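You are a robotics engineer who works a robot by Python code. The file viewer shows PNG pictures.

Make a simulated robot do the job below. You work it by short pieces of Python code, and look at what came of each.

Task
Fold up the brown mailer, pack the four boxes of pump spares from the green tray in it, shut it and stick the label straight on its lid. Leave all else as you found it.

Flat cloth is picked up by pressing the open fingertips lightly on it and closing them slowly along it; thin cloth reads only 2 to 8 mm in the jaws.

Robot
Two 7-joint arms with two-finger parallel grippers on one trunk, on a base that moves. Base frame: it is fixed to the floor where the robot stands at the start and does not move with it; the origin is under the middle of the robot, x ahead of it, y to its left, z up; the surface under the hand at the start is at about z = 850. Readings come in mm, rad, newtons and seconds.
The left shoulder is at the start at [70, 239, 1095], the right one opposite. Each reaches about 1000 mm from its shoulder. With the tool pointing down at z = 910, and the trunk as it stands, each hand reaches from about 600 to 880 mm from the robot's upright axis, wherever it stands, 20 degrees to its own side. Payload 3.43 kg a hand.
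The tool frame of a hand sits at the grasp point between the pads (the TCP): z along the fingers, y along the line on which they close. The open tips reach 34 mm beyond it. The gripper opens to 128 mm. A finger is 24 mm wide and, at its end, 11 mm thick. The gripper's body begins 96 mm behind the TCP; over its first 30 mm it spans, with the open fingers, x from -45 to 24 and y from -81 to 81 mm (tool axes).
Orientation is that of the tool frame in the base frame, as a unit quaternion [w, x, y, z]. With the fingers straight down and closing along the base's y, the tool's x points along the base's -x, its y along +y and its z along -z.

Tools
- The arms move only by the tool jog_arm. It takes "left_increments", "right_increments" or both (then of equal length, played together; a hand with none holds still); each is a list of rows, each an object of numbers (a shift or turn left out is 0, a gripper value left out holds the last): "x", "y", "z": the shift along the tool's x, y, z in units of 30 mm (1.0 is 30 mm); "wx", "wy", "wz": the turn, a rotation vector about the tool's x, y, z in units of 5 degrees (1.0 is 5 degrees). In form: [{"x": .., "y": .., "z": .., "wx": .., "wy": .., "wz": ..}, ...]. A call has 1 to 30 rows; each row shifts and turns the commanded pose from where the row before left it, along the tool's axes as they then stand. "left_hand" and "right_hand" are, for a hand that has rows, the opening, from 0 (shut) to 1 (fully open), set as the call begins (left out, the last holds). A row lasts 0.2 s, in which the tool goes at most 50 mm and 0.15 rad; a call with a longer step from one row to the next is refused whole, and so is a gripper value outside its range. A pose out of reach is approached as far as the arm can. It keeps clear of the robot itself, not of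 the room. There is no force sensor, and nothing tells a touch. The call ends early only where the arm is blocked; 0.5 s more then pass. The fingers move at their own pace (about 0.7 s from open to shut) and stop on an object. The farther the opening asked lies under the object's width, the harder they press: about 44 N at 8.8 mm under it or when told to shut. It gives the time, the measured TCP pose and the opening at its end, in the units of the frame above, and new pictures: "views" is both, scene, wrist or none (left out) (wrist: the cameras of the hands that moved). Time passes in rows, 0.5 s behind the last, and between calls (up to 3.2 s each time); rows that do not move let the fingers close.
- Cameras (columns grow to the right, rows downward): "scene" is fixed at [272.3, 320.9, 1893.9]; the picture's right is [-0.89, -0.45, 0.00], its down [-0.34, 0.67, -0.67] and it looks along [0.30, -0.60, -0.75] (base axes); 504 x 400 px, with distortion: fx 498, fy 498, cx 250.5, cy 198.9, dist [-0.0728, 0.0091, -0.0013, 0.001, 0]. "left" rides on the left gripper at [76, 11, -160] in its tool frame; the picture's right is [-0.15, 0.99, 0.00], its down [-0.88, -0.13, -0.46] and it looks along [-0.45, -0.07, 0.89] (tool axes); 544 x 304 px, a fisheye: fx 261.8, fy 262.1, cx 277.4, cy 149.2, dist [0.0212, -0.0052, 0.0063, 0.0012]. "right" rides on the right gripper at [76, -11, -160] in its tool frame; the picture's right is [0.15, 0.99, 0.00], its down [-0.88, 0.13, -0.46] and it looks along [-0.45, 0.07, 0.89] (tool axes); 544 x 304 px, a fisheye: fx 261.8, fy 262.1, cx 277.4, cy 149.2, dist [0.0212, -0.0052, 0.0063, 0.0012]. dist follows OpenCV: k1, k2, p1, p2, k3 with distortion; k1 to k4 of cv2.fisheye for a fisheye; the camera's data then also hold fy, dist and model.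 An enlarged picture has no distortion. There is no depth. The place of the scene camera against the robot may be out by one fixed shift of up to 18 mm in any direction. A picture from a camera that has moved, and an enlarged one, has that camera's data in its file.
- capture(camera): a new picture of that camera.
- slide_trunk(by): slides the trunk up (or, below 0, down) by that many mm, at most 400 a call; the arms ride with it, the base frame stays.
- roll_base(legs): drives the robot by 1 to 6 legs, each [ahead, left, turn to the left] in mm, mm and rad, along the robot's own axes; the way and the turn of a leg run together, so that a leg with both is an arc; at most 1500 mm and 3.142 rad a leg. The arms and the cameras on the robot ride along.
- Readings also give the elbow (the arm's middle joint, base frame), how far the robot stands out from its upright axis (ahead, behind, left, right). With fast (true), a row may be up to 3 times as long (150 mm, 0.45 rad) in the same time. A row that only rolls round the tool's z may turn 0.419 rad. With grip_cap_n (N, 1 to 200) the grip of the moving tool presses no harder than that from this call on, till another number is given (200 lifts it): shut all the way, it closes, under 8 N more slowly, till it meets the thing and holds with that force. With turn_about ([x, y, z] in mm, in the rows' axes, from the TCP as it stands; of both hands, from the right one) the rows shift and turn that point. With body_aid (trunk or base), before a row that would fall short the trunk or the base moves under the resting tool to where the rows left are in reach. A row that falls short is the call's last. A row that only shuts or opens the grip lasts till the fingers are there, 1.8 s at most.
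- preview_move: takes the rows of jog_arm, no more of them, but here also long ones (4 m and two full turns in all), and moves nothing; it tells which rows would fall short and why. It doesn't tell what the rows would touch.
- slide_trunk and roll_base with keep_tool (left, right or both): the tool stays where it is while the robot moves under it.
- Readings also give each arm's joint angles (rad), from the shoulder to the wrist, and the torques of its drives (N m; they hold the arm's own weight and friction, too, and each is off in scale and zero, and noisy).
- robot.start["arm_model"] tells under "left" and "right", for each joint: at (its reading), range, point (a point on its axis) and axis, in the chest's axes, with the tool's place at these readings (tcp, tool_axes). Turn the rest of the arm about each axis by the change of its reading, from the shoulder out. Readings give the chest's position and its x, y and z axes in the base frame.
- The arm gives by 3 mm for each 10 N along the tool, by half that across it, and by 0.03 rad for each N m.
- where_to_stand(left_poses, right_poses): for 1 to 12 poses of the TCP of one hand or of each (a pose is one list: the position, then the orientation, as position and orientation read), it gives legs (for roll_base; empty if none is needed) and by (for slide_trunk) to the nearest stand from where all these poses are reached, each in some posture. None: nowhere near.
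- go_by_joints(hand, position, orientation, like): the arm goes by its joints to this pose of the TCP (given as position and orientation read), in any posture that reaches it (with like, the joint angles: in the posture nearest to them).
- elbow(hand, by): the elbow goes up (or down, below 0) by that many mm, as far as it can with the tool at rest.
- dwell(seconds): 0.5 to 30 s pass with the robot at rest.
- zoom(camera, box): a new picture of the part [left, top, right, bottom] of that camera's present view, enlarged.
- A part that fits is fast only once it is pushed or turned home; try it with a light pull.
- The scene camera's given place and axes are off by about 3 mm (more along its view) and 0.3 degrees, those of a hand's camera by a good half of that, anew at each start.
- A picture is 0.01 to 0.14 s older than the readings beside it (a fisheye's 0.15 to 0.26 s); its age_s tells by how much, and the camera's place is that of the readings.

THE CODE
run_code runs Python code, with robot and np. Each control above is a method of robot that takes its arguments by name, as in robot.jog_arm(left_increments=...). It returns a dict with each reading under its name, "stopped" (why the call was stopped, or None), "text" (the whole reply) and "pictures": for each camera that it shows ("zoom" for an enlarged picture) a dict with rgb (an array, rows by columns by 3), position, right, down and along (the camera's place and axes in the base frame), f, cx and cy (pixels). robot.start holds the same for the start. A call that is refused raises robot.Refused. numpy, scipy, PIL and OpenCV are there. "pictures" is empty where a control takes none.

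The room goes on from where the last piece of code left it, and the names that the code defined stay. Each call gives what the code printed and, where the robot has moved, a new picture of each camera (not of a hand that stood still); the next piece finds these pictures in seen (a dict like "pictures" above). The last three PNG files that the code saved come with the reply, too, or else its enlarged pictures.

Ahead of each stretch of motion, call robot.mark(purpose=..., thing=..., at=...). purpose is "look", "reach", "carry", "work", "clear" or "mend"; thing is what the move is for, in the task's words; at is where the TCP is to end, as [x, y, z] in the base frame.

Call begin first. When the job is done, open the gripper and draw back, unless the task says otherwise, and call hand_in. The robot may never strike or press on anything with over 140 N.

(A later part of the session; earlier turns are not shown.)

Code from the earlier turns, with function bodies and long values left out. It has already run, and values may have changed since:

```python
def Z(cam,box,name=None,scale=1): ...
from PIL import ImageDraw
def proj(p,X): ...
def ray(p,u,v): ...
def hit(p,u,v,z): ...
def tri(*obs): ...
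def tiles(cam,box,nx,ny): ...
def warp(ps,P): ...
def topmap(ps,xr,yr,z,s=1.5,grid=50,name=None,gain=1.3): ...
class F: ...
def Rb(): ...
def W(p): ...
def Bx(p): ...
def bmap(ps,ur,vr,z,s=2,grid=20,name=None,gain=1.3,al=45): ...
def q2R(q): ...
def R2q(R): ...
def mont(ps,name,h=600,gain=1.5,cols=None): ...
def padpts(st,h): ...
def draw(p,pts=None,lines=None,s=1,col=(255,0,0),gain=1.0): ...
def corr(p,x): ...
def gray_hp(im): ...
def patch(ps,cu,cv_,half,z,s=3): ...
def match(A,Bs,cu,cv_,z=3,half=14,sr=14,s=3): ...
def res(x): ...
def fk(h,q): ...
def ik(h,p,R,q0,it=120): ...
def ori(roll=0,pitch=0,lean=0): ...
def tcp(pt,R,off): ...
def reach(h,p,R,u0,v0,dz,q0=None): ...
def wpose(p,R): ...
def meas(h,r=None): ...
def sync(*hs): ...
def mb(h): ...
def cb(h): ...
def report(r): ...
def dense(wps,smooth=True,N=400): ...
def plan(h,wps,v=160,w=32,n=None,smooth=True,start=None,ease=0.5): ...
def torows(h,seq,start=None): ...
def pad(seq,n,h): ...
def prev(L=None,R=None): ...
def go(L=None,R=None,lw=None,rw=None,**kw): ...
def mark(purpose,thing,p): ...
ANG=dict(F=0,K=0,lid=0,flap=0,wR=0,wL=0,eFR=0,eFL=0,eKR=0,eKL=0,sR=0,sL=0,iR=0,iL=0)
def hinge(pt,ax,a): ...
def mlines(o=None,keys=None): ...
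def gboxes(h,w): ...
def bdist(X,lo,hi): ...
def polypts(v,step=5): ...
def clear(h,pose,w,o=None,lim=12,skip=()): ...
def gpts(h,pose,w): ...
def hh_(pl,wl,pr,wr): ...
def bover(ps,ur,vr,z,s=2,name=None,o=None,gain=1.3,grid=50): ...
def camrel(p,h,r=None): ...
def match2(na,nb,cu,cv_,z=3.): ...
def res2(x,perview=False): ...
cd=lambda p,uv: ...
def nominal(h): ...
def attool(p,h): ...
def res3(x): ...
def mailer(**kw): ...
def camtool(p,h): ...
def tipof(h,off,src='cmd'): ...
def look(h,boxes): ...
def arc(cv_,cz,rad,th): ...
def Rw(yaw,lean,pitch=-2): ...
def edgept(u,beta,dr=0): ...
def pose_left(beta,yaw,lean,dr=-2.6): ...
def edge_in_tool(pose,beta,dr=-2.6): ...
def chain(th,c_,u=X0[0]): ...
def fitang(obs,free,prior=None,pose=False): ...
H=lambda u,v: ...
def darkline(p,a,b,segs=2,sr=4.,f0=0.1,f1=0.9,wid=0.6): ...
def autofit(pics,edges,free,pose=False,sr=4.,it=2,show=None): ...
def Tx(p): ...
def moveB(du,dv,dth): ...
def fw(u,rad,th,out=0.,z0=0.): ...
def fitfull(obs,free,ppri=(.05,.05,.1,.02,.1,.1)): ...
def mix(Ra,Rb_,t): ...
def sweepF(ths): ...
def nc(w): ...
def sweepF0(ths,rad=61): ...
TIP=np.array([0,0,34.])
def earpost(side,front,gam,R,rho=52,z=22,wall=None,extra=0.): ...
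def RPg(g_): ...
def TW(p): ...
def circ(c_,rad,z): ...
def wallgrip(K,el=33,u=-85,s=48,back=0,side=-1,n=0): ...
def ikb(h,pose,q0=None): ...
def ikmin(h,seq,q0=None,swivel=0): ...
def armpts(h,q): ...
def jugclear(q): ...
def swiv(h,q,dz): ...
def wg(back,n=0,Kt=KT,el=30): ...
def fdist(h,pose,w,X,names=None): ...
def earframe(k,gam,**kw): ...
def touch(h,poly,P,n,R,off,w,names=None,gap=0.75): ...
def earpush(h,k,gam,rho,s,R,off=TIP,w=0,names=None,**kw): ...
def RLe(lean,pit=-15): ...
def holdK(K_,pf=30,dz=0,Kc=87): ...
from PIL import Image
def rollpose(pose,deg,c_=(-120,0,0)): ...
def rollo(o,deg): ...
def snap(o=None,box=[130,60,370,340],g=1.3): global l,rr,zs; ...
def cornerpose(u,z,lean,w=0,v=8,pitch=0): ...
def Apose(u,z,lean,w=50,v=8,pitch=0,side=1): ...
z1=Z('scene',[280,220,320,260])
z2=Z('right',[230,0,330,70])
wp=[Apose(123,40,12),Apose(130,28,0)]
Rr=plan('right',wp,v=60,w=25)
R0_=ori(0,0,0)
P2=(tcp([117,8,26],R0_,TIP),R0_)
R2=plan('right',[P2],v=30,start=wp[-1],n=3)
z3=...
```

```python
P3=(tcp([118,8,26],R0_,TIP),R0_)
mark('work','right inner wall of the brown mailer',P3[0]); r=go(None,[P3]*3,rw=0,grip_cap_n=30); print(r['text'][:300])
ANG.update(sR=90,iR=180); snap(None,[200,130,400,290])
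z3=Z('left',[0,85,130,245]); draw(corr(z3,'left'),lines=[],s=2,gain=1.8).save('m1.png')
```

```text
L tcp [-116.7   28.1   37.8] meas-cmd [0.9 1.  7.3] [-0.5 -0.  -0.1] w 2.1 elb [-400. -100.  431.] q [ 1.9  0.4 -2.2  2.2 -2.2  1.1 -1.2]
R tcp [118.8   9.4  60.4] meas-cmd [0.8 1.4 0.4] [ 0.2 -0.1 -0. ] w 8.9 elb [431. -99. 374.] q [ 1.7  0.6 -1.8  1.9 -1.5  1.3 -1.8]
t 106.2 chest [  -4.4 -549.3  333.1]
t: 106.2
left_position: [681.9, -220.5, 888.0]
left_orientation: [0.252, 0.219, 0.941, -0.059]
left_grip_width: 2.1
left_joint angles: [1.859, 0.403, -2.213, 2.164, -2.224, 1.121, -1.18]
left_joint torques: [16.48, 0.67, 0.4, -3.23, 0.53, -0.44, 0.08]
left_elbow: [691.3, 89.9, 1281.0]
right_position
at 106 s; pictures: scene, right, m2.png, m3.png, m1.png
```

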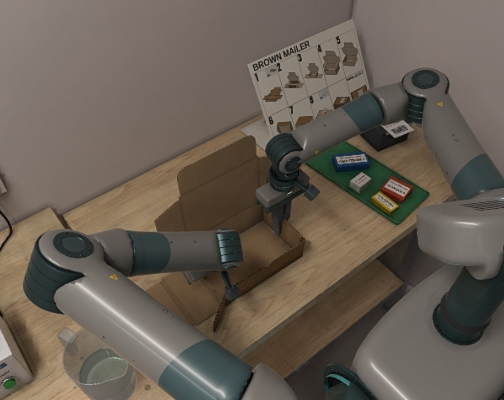

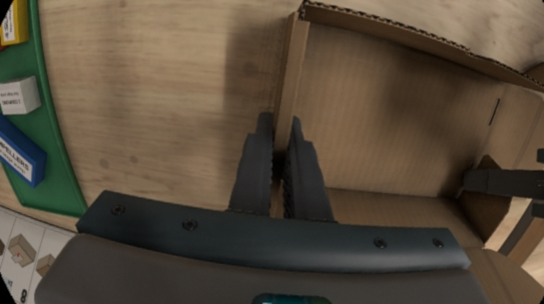

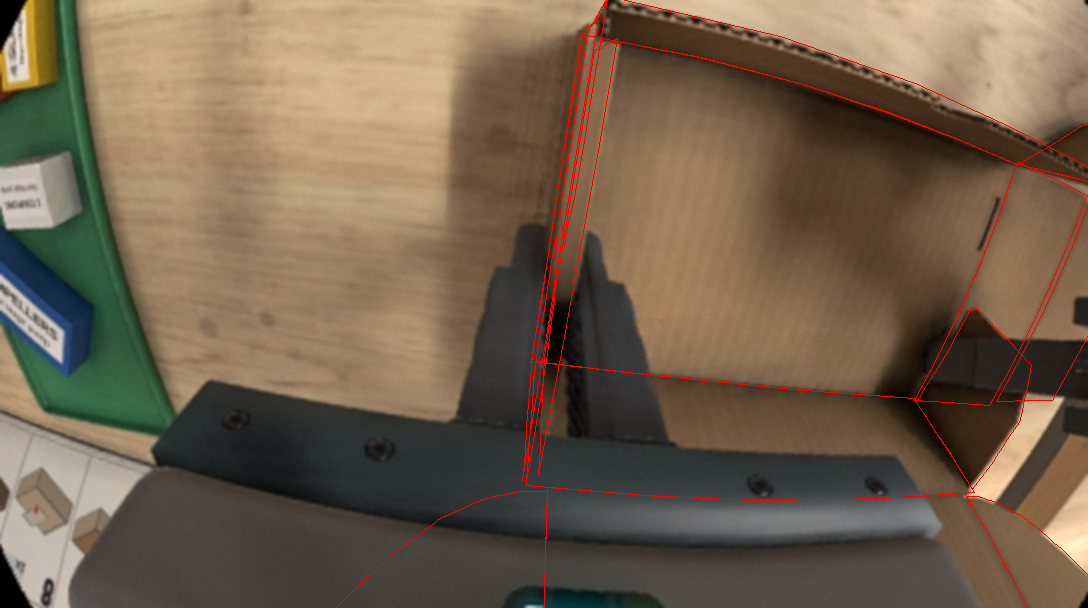

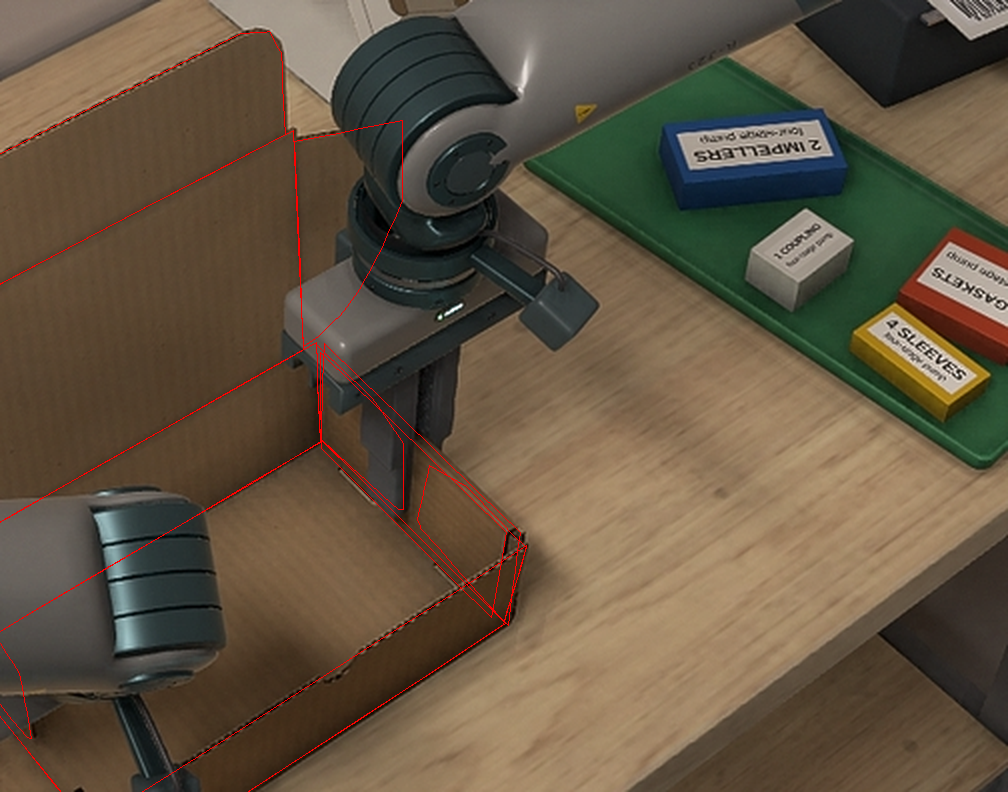

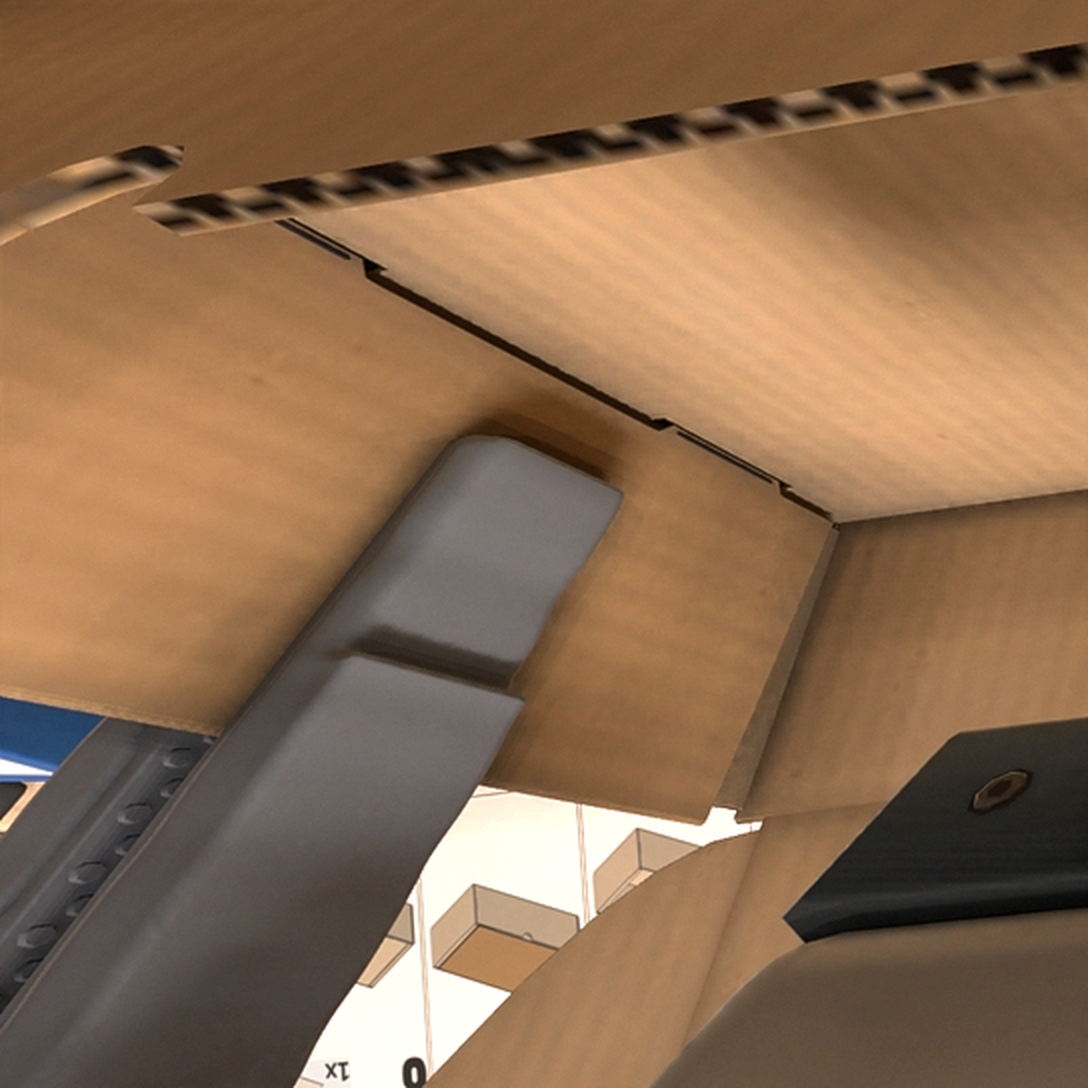

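```python
z1=Z('left',[45,125,105,170]); draw(corr(z1,'left'),lines=[],s=2,gain=2.0).save('m1.png')
z2=Z('scene',[260,215,310,258]); draw(corr(z2,'scene'),lines=[],s=2,gain=1.8).save('m2.png')
z3=Z('right',[265,0,335,90]); draw(corr(z3,'right'),lines=[],s=2,gain=1.8).save('m3.png')
print([k for k in r.keys()]); print(r['text'][-400:])
```

```text
['stopped', 'text', 't', 'left_position', 'left_orientation', 'left_grip_width', 'left_joint angles', 'left_joint torques', 'left_elbow', 'right_position', 'right_orientation', 'right_grip_width', 'right_joint angles', 'right_joint torques', 'right_elbow', "right joints allow a turn about the tool's z of", 'trunk travel left (down, up)', 'robot x, y, heading', 'stands out', 'chest position', 'chest axes', 'pictures']
-2.77, 9.75, -2.13, -0.27, -0.4, 0.04]
right_elbow: [326.5, -656.5, 1223.8]
right joints allow a turn about the tool's z of: [4.712, -1.222]
trunk travel left (down, up): [-664.0, 276.0]
robot x, y, heading: [110.5, -67.2, -0.43]
stands out: [610.0, 299.0, 463.0, 523.0]
chest position: [114.0, -67.3, 1183.3]
chest axes: [[0.9092, -0.4163, -0.0027], [0.4163, 0.9092, 0.0007], [0.0022, -0.0018, 1.0]]
at 106 s; pictures: m1.png, m2.png, m3.png
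```

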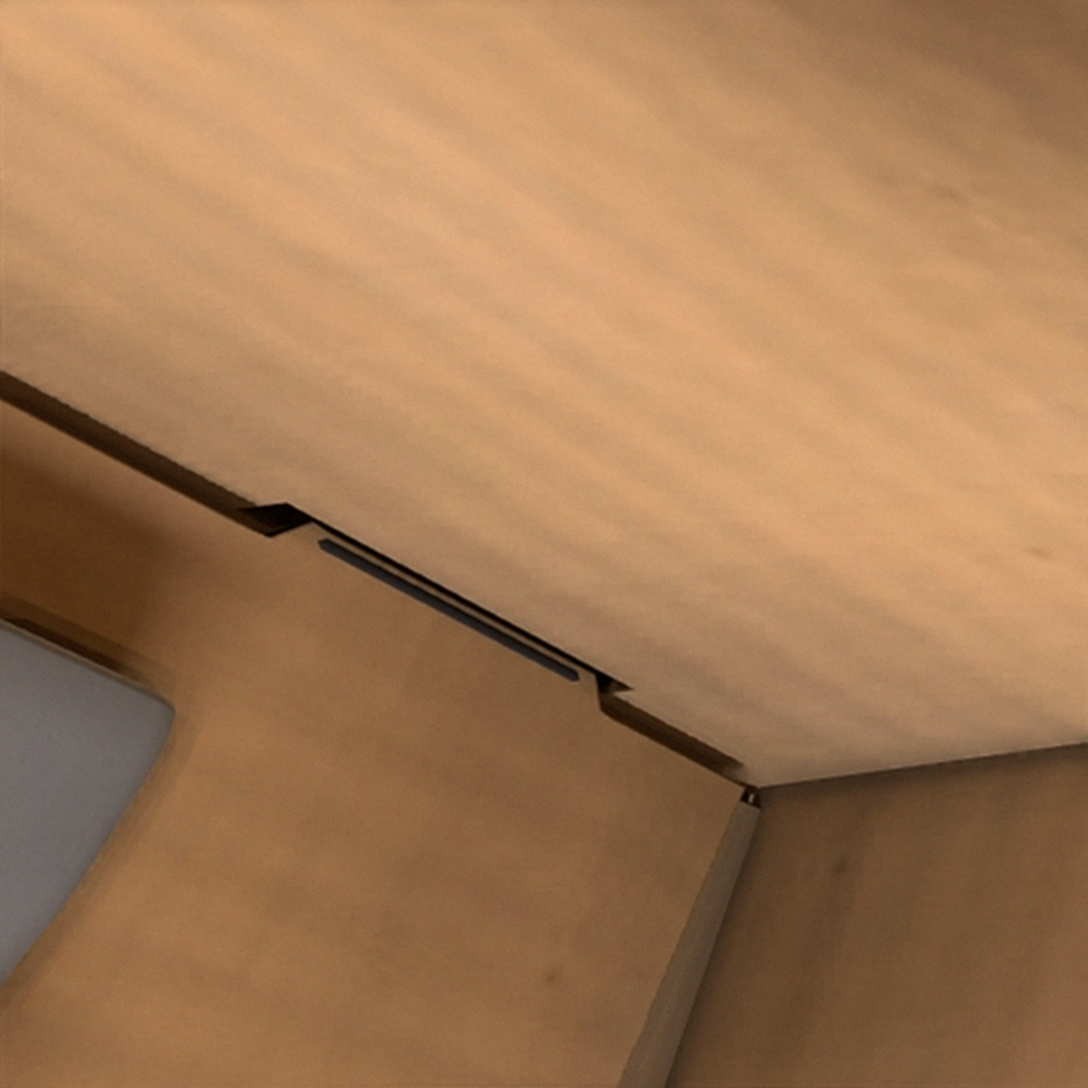

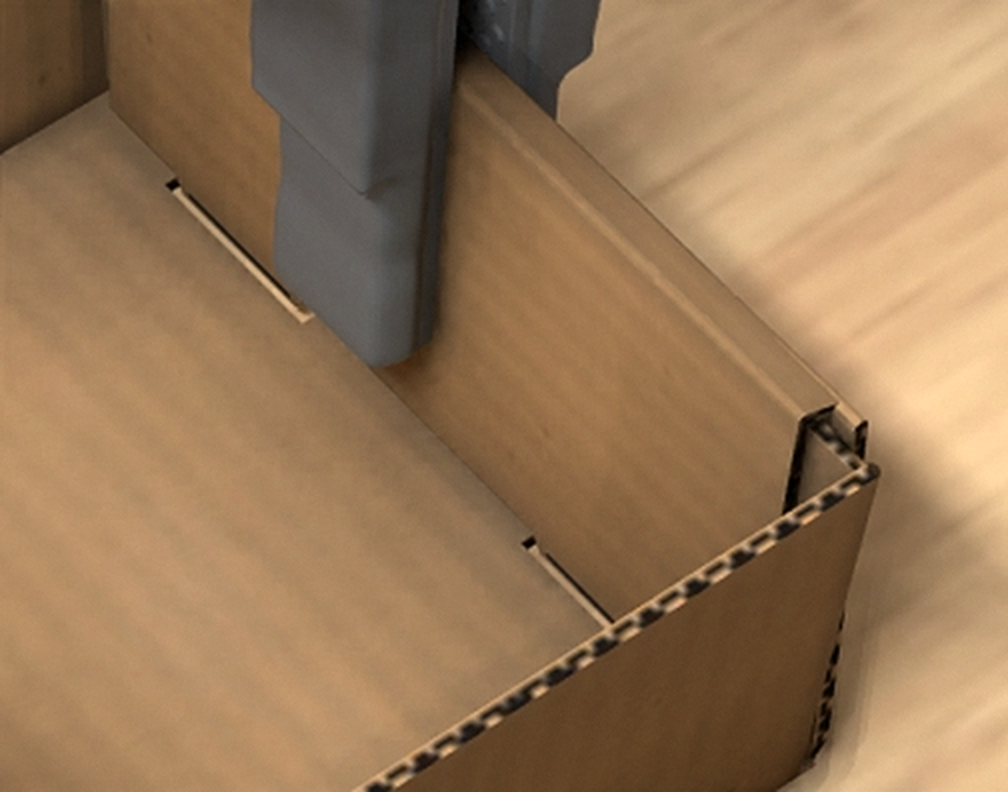

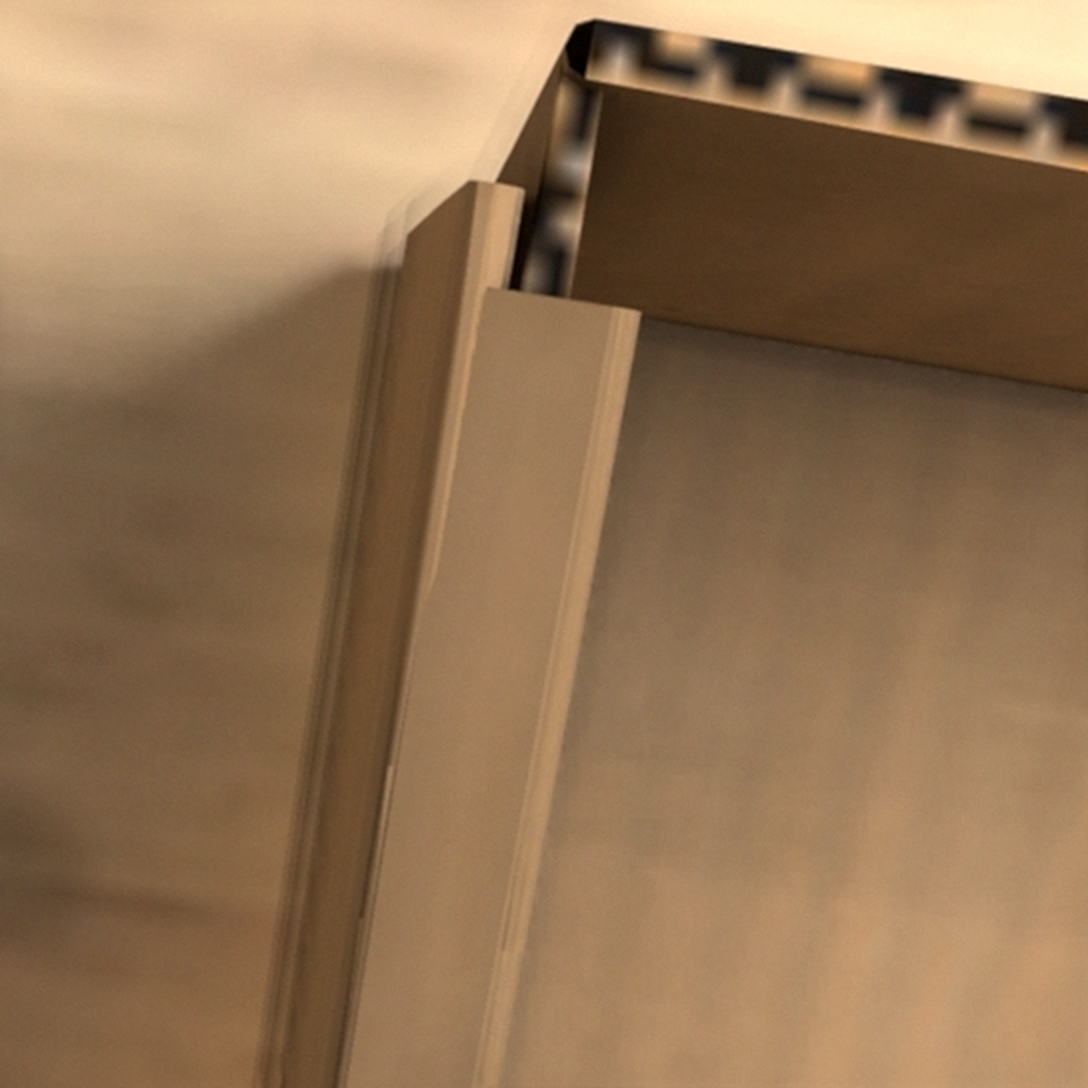

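```python
z1=Z('left',[440,80,485,125]); draw(corr(z1,'left'),lines=[],s=2,gain=1.5).save('m1.png')
z2=Z('left',[58,135,88,165]); draw(corr(z2,'left'),lines=[],s=2,gain=2.5).save('m2.png')
z3=Z('left',[15,105,45,135]); draw(corr(z3,'left'),lines=[],s=2,gain=2.5).save('m3.png')
for z in (z1,z2,z3): print(z['f'],z['rgb'].shape,Bx(z['position']))
```

```text
1730.1 (544, 544, 3) [-128.5 -118.1  137.3]
2029.3 (544, 544, 3) [-128.5 -118.1  137.3]
1706.5 (544, 544, 3) [-128.5 -118.1  137.3]
at 106 s; pictures: m1.png, m2.png, m3.png
```

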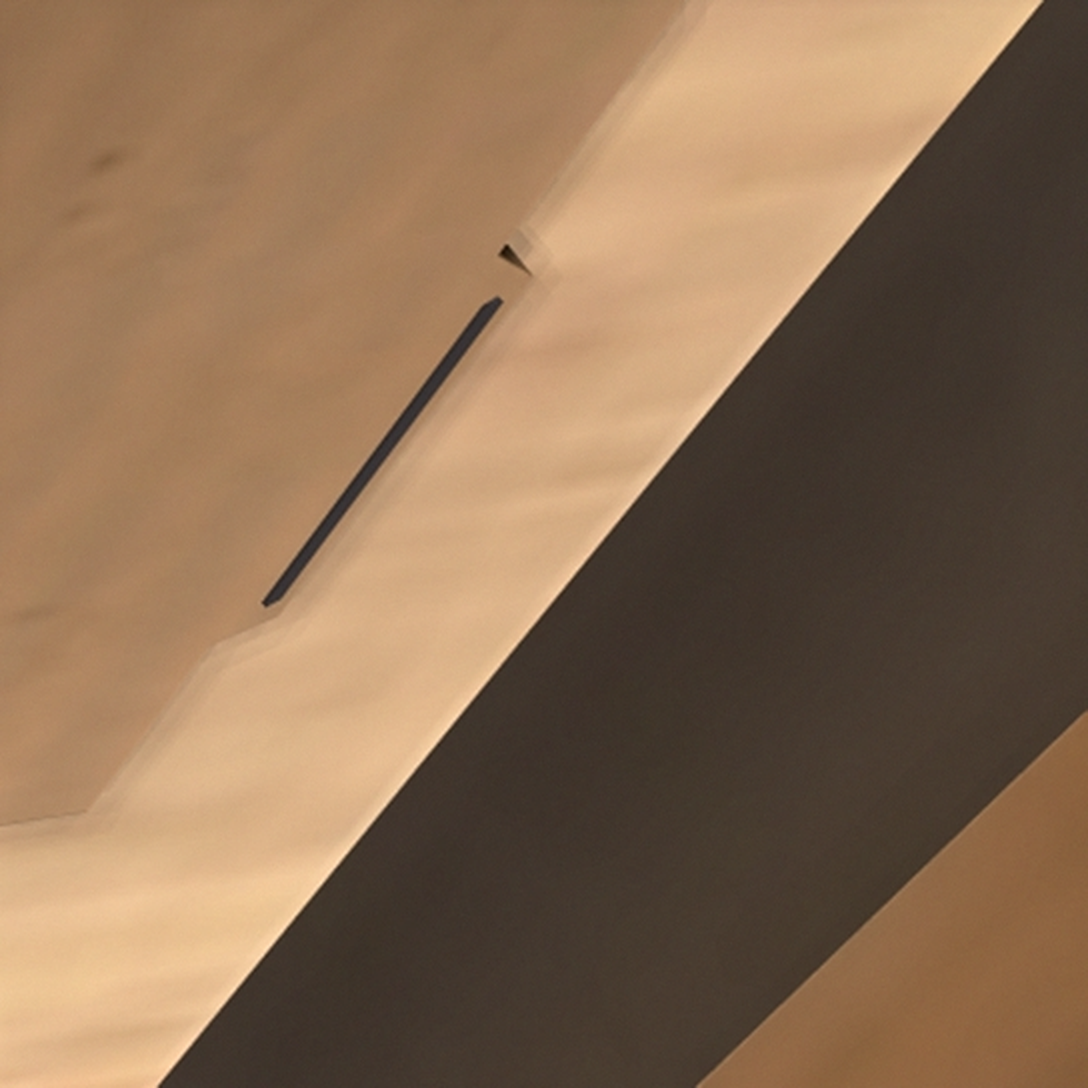

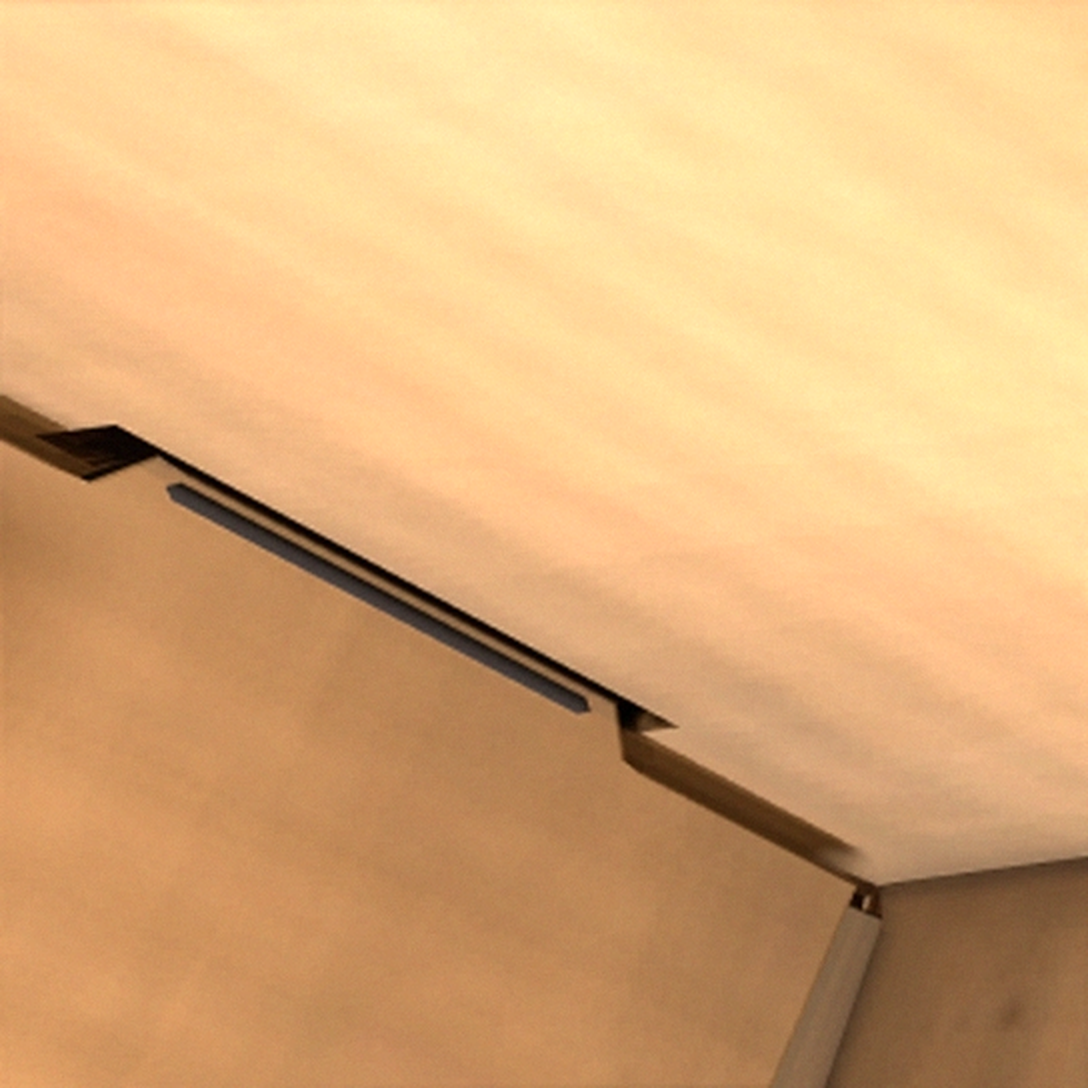

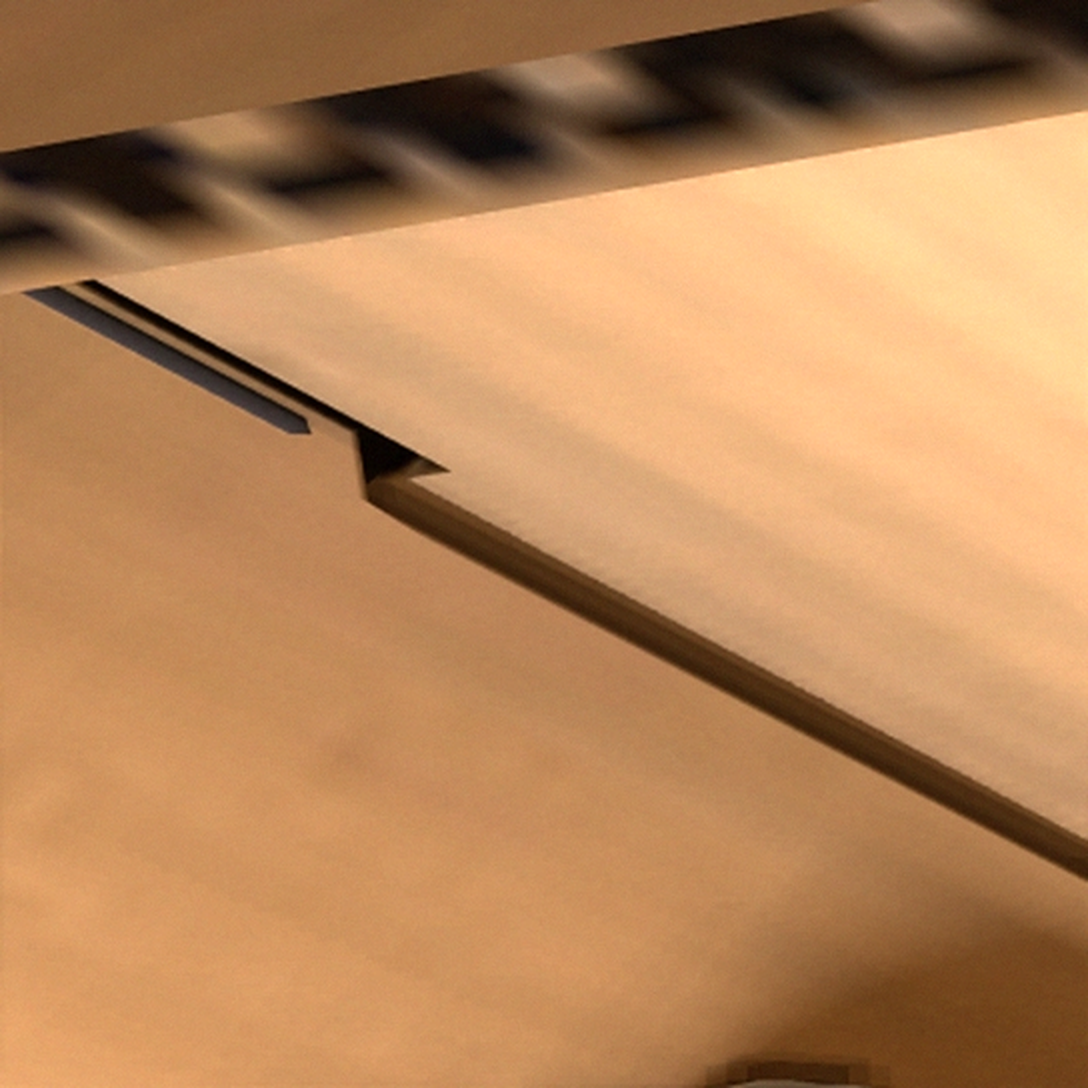

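```python
from scipy.ndimage import map_coordinates
def planemap(p,o_,a_,b_,ar,br,s=20):
    A_,B_=np.meshgrid(np.arange(ar[0],ar[1],1/s),np.arange(br[1],br[0],-1/s))
    X=np.array(o_,float)+A_[...,None]*np.array(a_,float)+B_[...,None]*np.array(b_,float)
    uv=proj(p,np.array([W(x) for x in X.reshape(-1,3)[[0]]])) # test
    Xw=X.reshape(-1,3)@Rb().T+W([0,0,0]); uv=proj(p,Xw)
    return np.stack([map_coordinates(p['rgb'][...,c].astype(float),[uv[:,1],uv[:,0]],order=1) for c in range(3)],-1).reshape(*A_.shape,3)
def gridimg(m,ar,br,s=20,gain=2.,step=2):
    im=Image.fromarray(np.clip(m*gain,0,255).astype(np.uint8)); d=ImageDraw.Draw(im)
    for b_ in np.arange(np.ceil(br[0]),br[1],1):
        y=(br[1]-b_)*s; d.line([(0,y),(14 if b_%step==0 else 7,y)],fill=(255,0,0))
        if b_%step==0: d.text((16,y-5),str(int(b_)),fill=(255,255,0))
    for a_ in np.arange(np.ceil(ar[0]/5)*5,ar[1],5):
        x=(a_-ar[0])*s; d.line([(x,0),(x,10)],fill=(255,0,0)); d.text((x+2,10),str(int(a_)),fill=(255,255,0))
    return im
ims=[gridimg(planemap(corr(z2,'left'),[114,0,0],[0,1,0],[0,0,1],(15,70),(-6,10)),(15,70),(-6,10),gain=2.3),
     gridimg(planemap(corr(z3,'left'),[114,0,0],[0,1,0],[0,0,1],(-55,0),(-6,10)),(-55,0),(-6,10),gain=2.3),
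     gridimg(planemap(corr(z1,'left'),[0,0,2],[0,1,0],[-1,0,0],(15,70),(272,288)),(15,70),(272,288),gain=1.4)]
M=Image.new('RGB',(1100,990)); [M.paste(im,(0,i*330)) for i,im in enumerate(ims)]; M.save('m1.png')
TABZ=(z2,z3)
```

```text
at 106 s; pictures: m1.png
```

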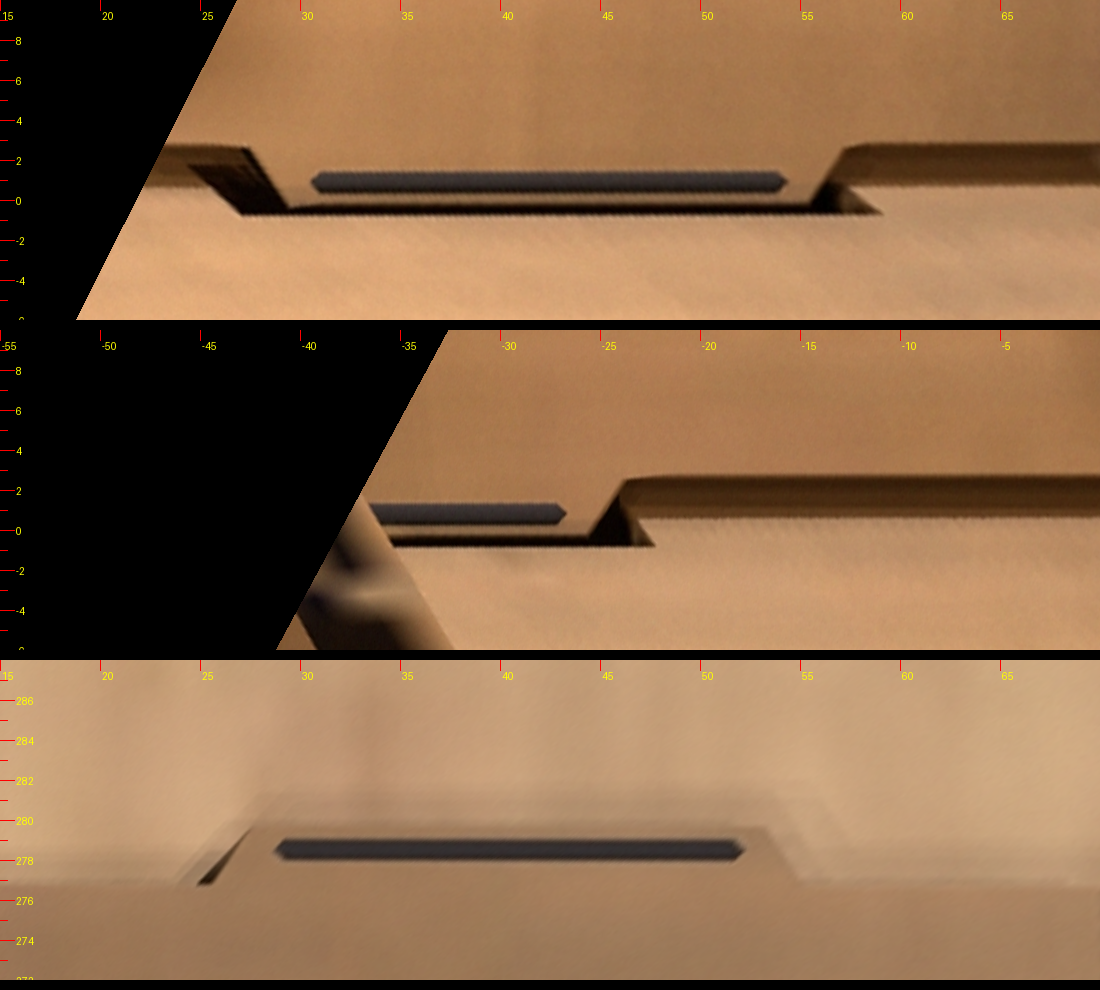

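```python
P4=(tcp([118,8,14],R0_,TIP),R0_)
mark('work','tabs of the right inner wall',P4[0]); r=go(None,plan('right',[P4],n=3))
def tabview(name='m1.png'):
    z2=Z('left',[56,135,90,165]); z3=Z('left',[17,105,47,135])
    ims=[gridimg(planemap(corr(z2,'left'),[114,0,0],[0,1,0],[0,0,1],(15,70),(-6,10)),(15,70),(-6,10),gain=2.3),
     gridimg(planemap(corr(z3,'left'),[114,0,0],[0,1,0],[0,0,1],(-55,0),(-6,10)),(-55,0),(-6,10),gain=2.3)]
    M=Image.new('RGB',(1100,660)); [M.paste(im,(0,i*330)) for i,im in enumerate(ims)]; M.save(name)
tabview(); z2=Z('scene',[260,215,310,258]); draw(corr(z2,'scene'),lines=[],s=2,gain=1.8).save('m2.png')
```

```text
L tcp [-116.8   28.1   37.8] meas-cmd [0.8 1.  7.3] [-0.4 -0.  -0.1] w 2.1 elb [-401. -102.  428.] q [ 1.9  0.4 -2.2  2.2 -2.2  1.1 -1.2]
R tcp [118.6   9.4  60.4] meas-cmd [ 0.6  1.4 12.4] [ 0.3 -0.2 -0. ] w 8.9 elb [429. -99. 370.] q [ 1.7  0.6 -1.8  1.9 -1.5  1.3 -1.8]
t 107.1 chest [  -2.6 -551.2  333.4]
at 107 s; pictures: scene, m1.png, m2.png
```

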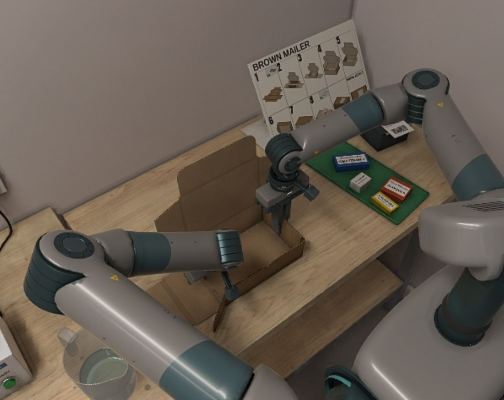

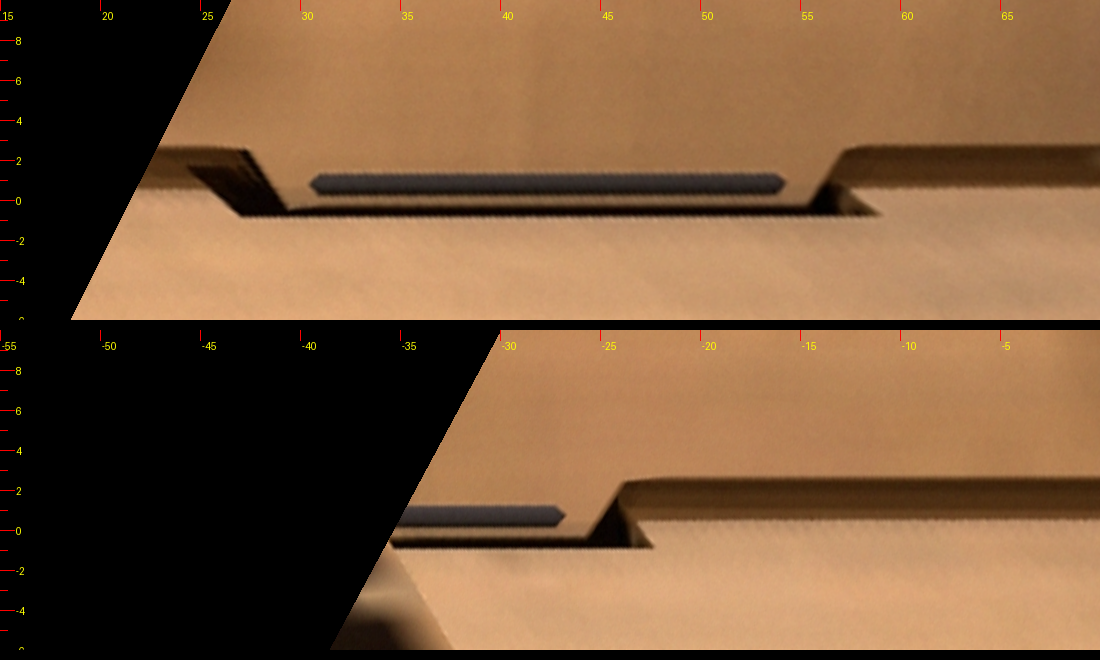

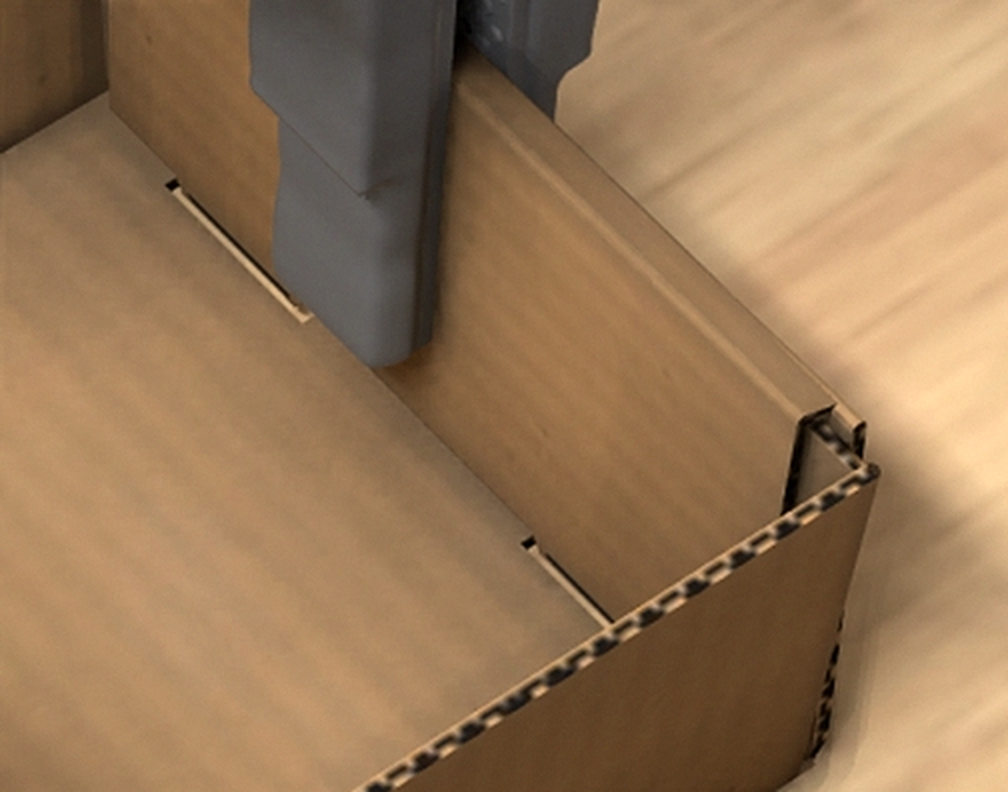

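```python
mark('work','tabs of the right inner wall',P3[0]); r=go(None,plan('right',[P3],n=2)); r=go(None,[P3]*2,rw=22)
tabview(); z2=Z('scene',[260,215,310,258]); draw(corr(z2,'scene'),lines=[],s=2,gain=1.8).save('m2.png')
```

```text
L tcp [-116.8   28.1   37.8] meas-cmd [0.8 1.  7.3] [-0.4 -0.  -0.1] w 2.1 elb [-400.  -99.  429.] q [ 1.9  0.4 -2.2  2.2 -2.2  1.1 -1.2]
R tcp [118.6   9.4  60.4] meas-cmd [0.6 1.4 0.4] [ 0.3 -0.3 -0. ] w 8.9 elb [432. -98. 371.] q [ 1.7  0.6 -1.8  1.9 -1.5  1.3 -1.8]
t 107.8 chest [  -3.3 -550.4  333. ]
L tcp [-116.8   28.2   37.8] meas-cmd [0.8 1.1 7.3] [-0.4 -0.  -0.1] w 2.1 elb [-400.  -99.  429.] q [ 1.9  0.4 -2.2  2.2 -2.2  1.1 -1.2]
R tcp [118.    9.1  57.2] meas-cmd [-0.   1.1 -2.8] [ 0.4 -0.1 -0. ] w 21.7 elb [432. -98. 371.] q [ 1.7  0.6 -1.8  1.9 -1.6  1.3 -1.8]
t 109.4 chest [  -4.  -549.9  331.9]
at 109 s; pictures: scene, right, m1.png, m2.png
```

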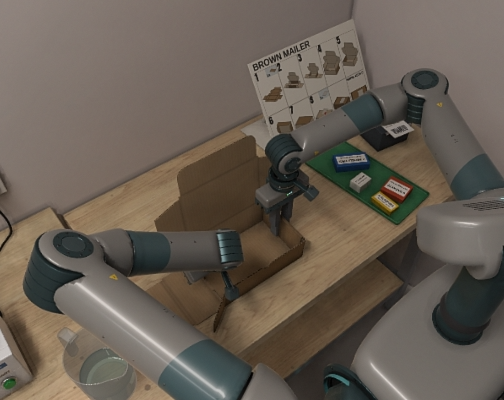

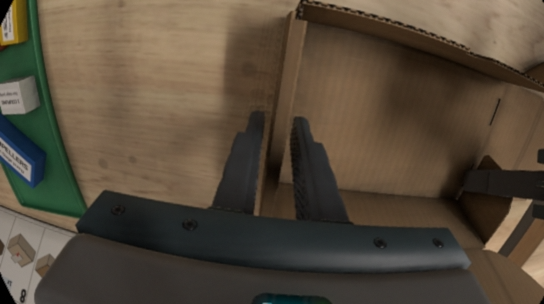

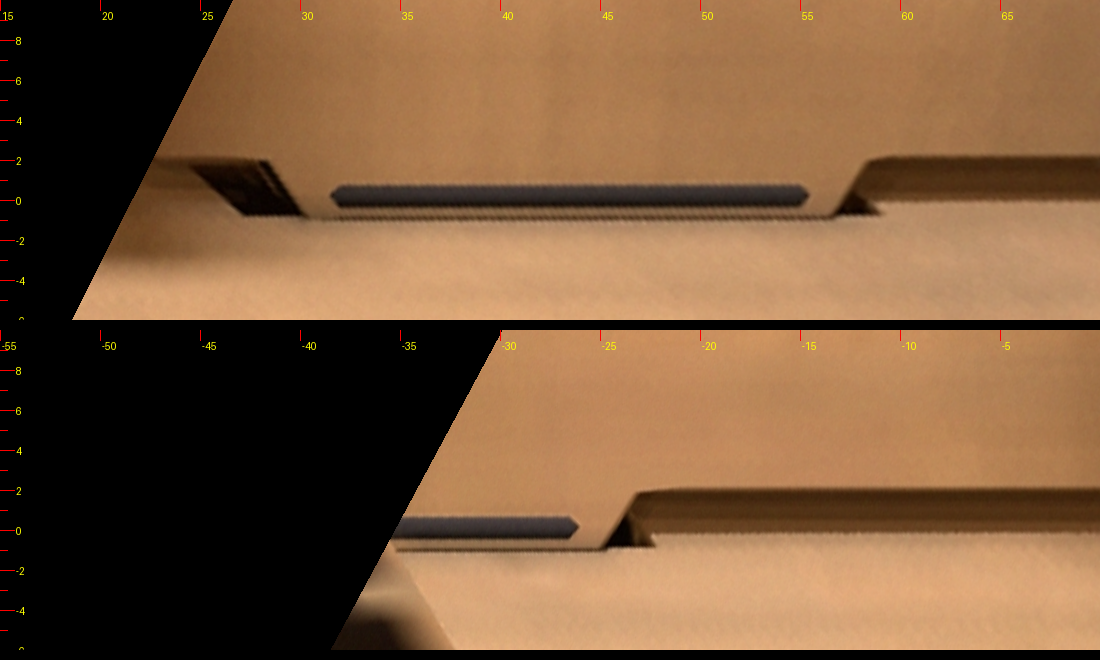

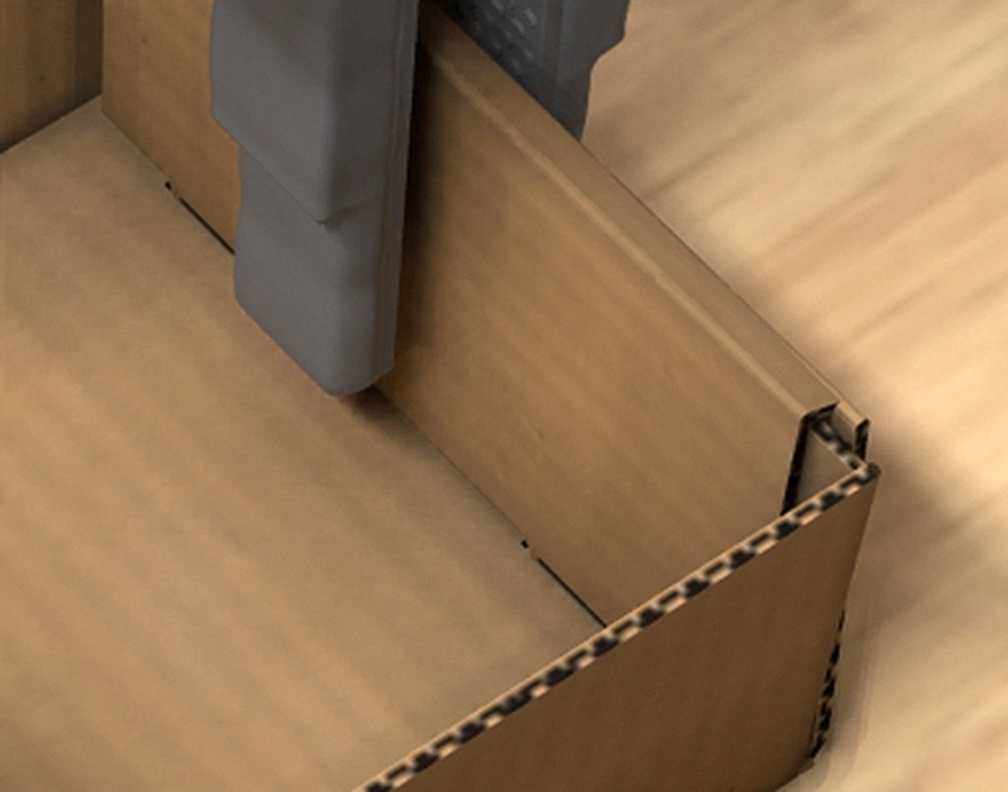

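```python
def tp(u,v,z,R=None):
    R=R0_ if R is None else R; return tcp([u,v,z],R,TIP),R
Ra=plan('right',[tp(118,8,80),tp(124,4,91),tp(131,0,86)],v=110); Rb_=plan('right',[tp(131,0,65)],v=30,start=tp(131,0,86),ease=0.2)
for p in Ra+Rb_: print((p[0]+p[1]@TIP).round(1))
mark('work','top of the right double wall',Rb_[-1][0]); r=go(None,Ra+Rb_)
tabview(); z2=Z('scene',[255,205,315,258]); draw(corr(z2,'scene'),lines=[],s=2,gain=1.8).save('m2.png')
```

```text
[118.    8.   35.7]
[118.    8.   55.1]
[118.    8.   74.5]
[124.   4.  91.]
[131.   0.  86.]
[131.    0.   81.3]
[131.    0.   75.5]
[131.    0.   69.7]
[131.   0.  65.]
L tcp [-116.8   28.2   37.8] meas-cmd [0.8 1.1 7.3] [-0.4 -0.  -0.1] w 2.1 elb [-400.  -99.  430.] q [ 1.9  0.4 -2.2  2.2 -2.2  1.1 -1.2]
R tcp [129.5   0.7 114.4] meas-cmd [-1.5  0.7 15.4] [ 0.3  0.7 -0. ] w 21.6 elb [ 452. -111.  397.] q [ 1.8  0.6 -1.8  2.  -1.5  1.4 -1.8]
t 111.4 chest [  -4.2 -553.3  335.2]
at 111 s; pictures: scene, right, m1.png, m2.png
```

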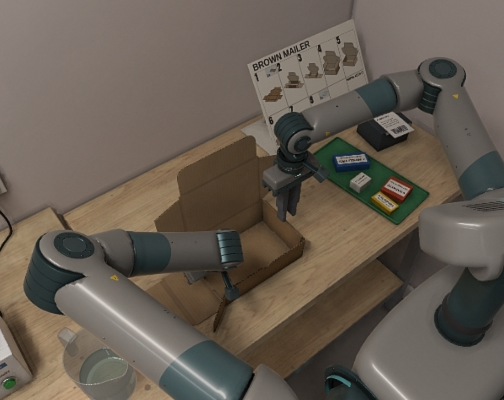

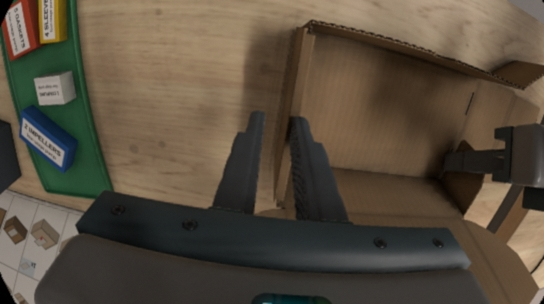

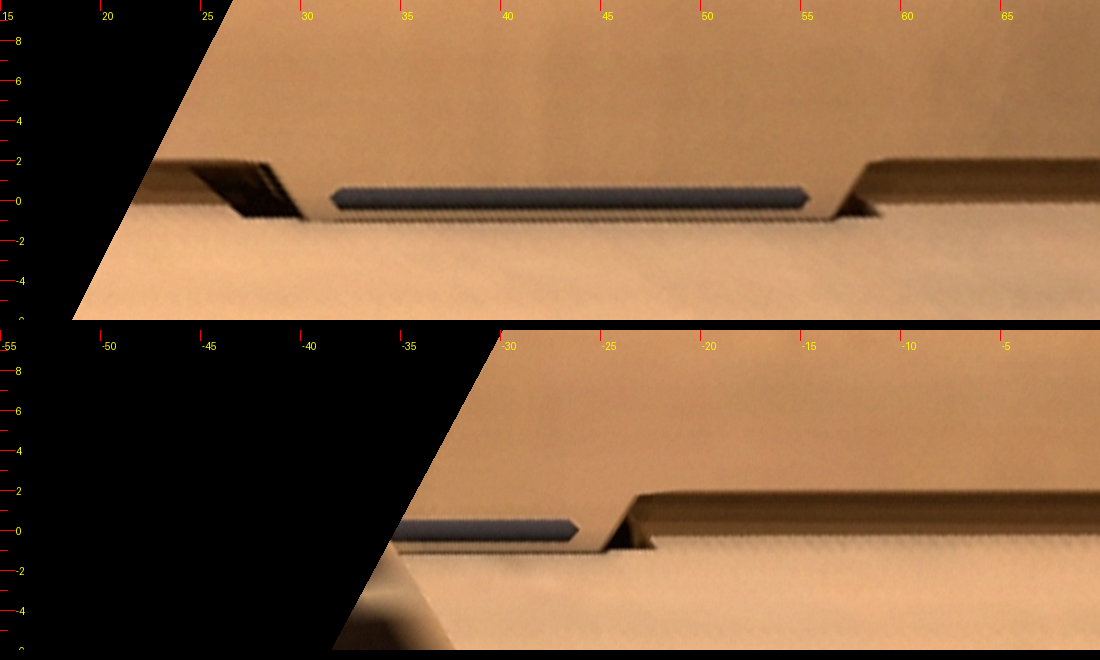

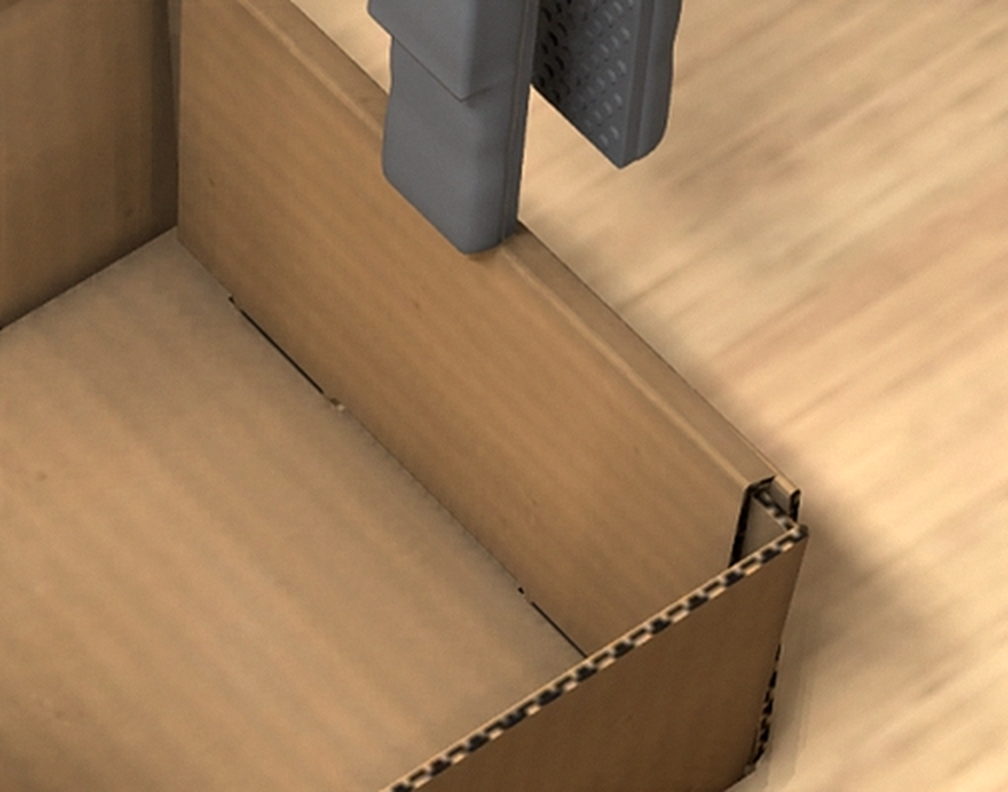

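```python
z1=Z('scene',[292,228,312,248]); 
m=planemap(corr(z1,'scene'),[0,-74,0],[1,0,0],[0,0,1],(100,135),(60,95),s=25); gridimg(m,(100,135),(60,95),s=25,gain=2.2).save('m1.png')
z2=Z('right',[285,10,330,55]); draw(corr(z2,'right'),lines=[],s=2,gain=1.6).save('m2.png')
z3=Z('left',[55,205,100,250]); draw(corr(z3,'left'),lines=[],s=2,gain=1.8).save('m3.png')
```

```text
at 111 s; pictures: m1.png, m2.png, m3.png
```

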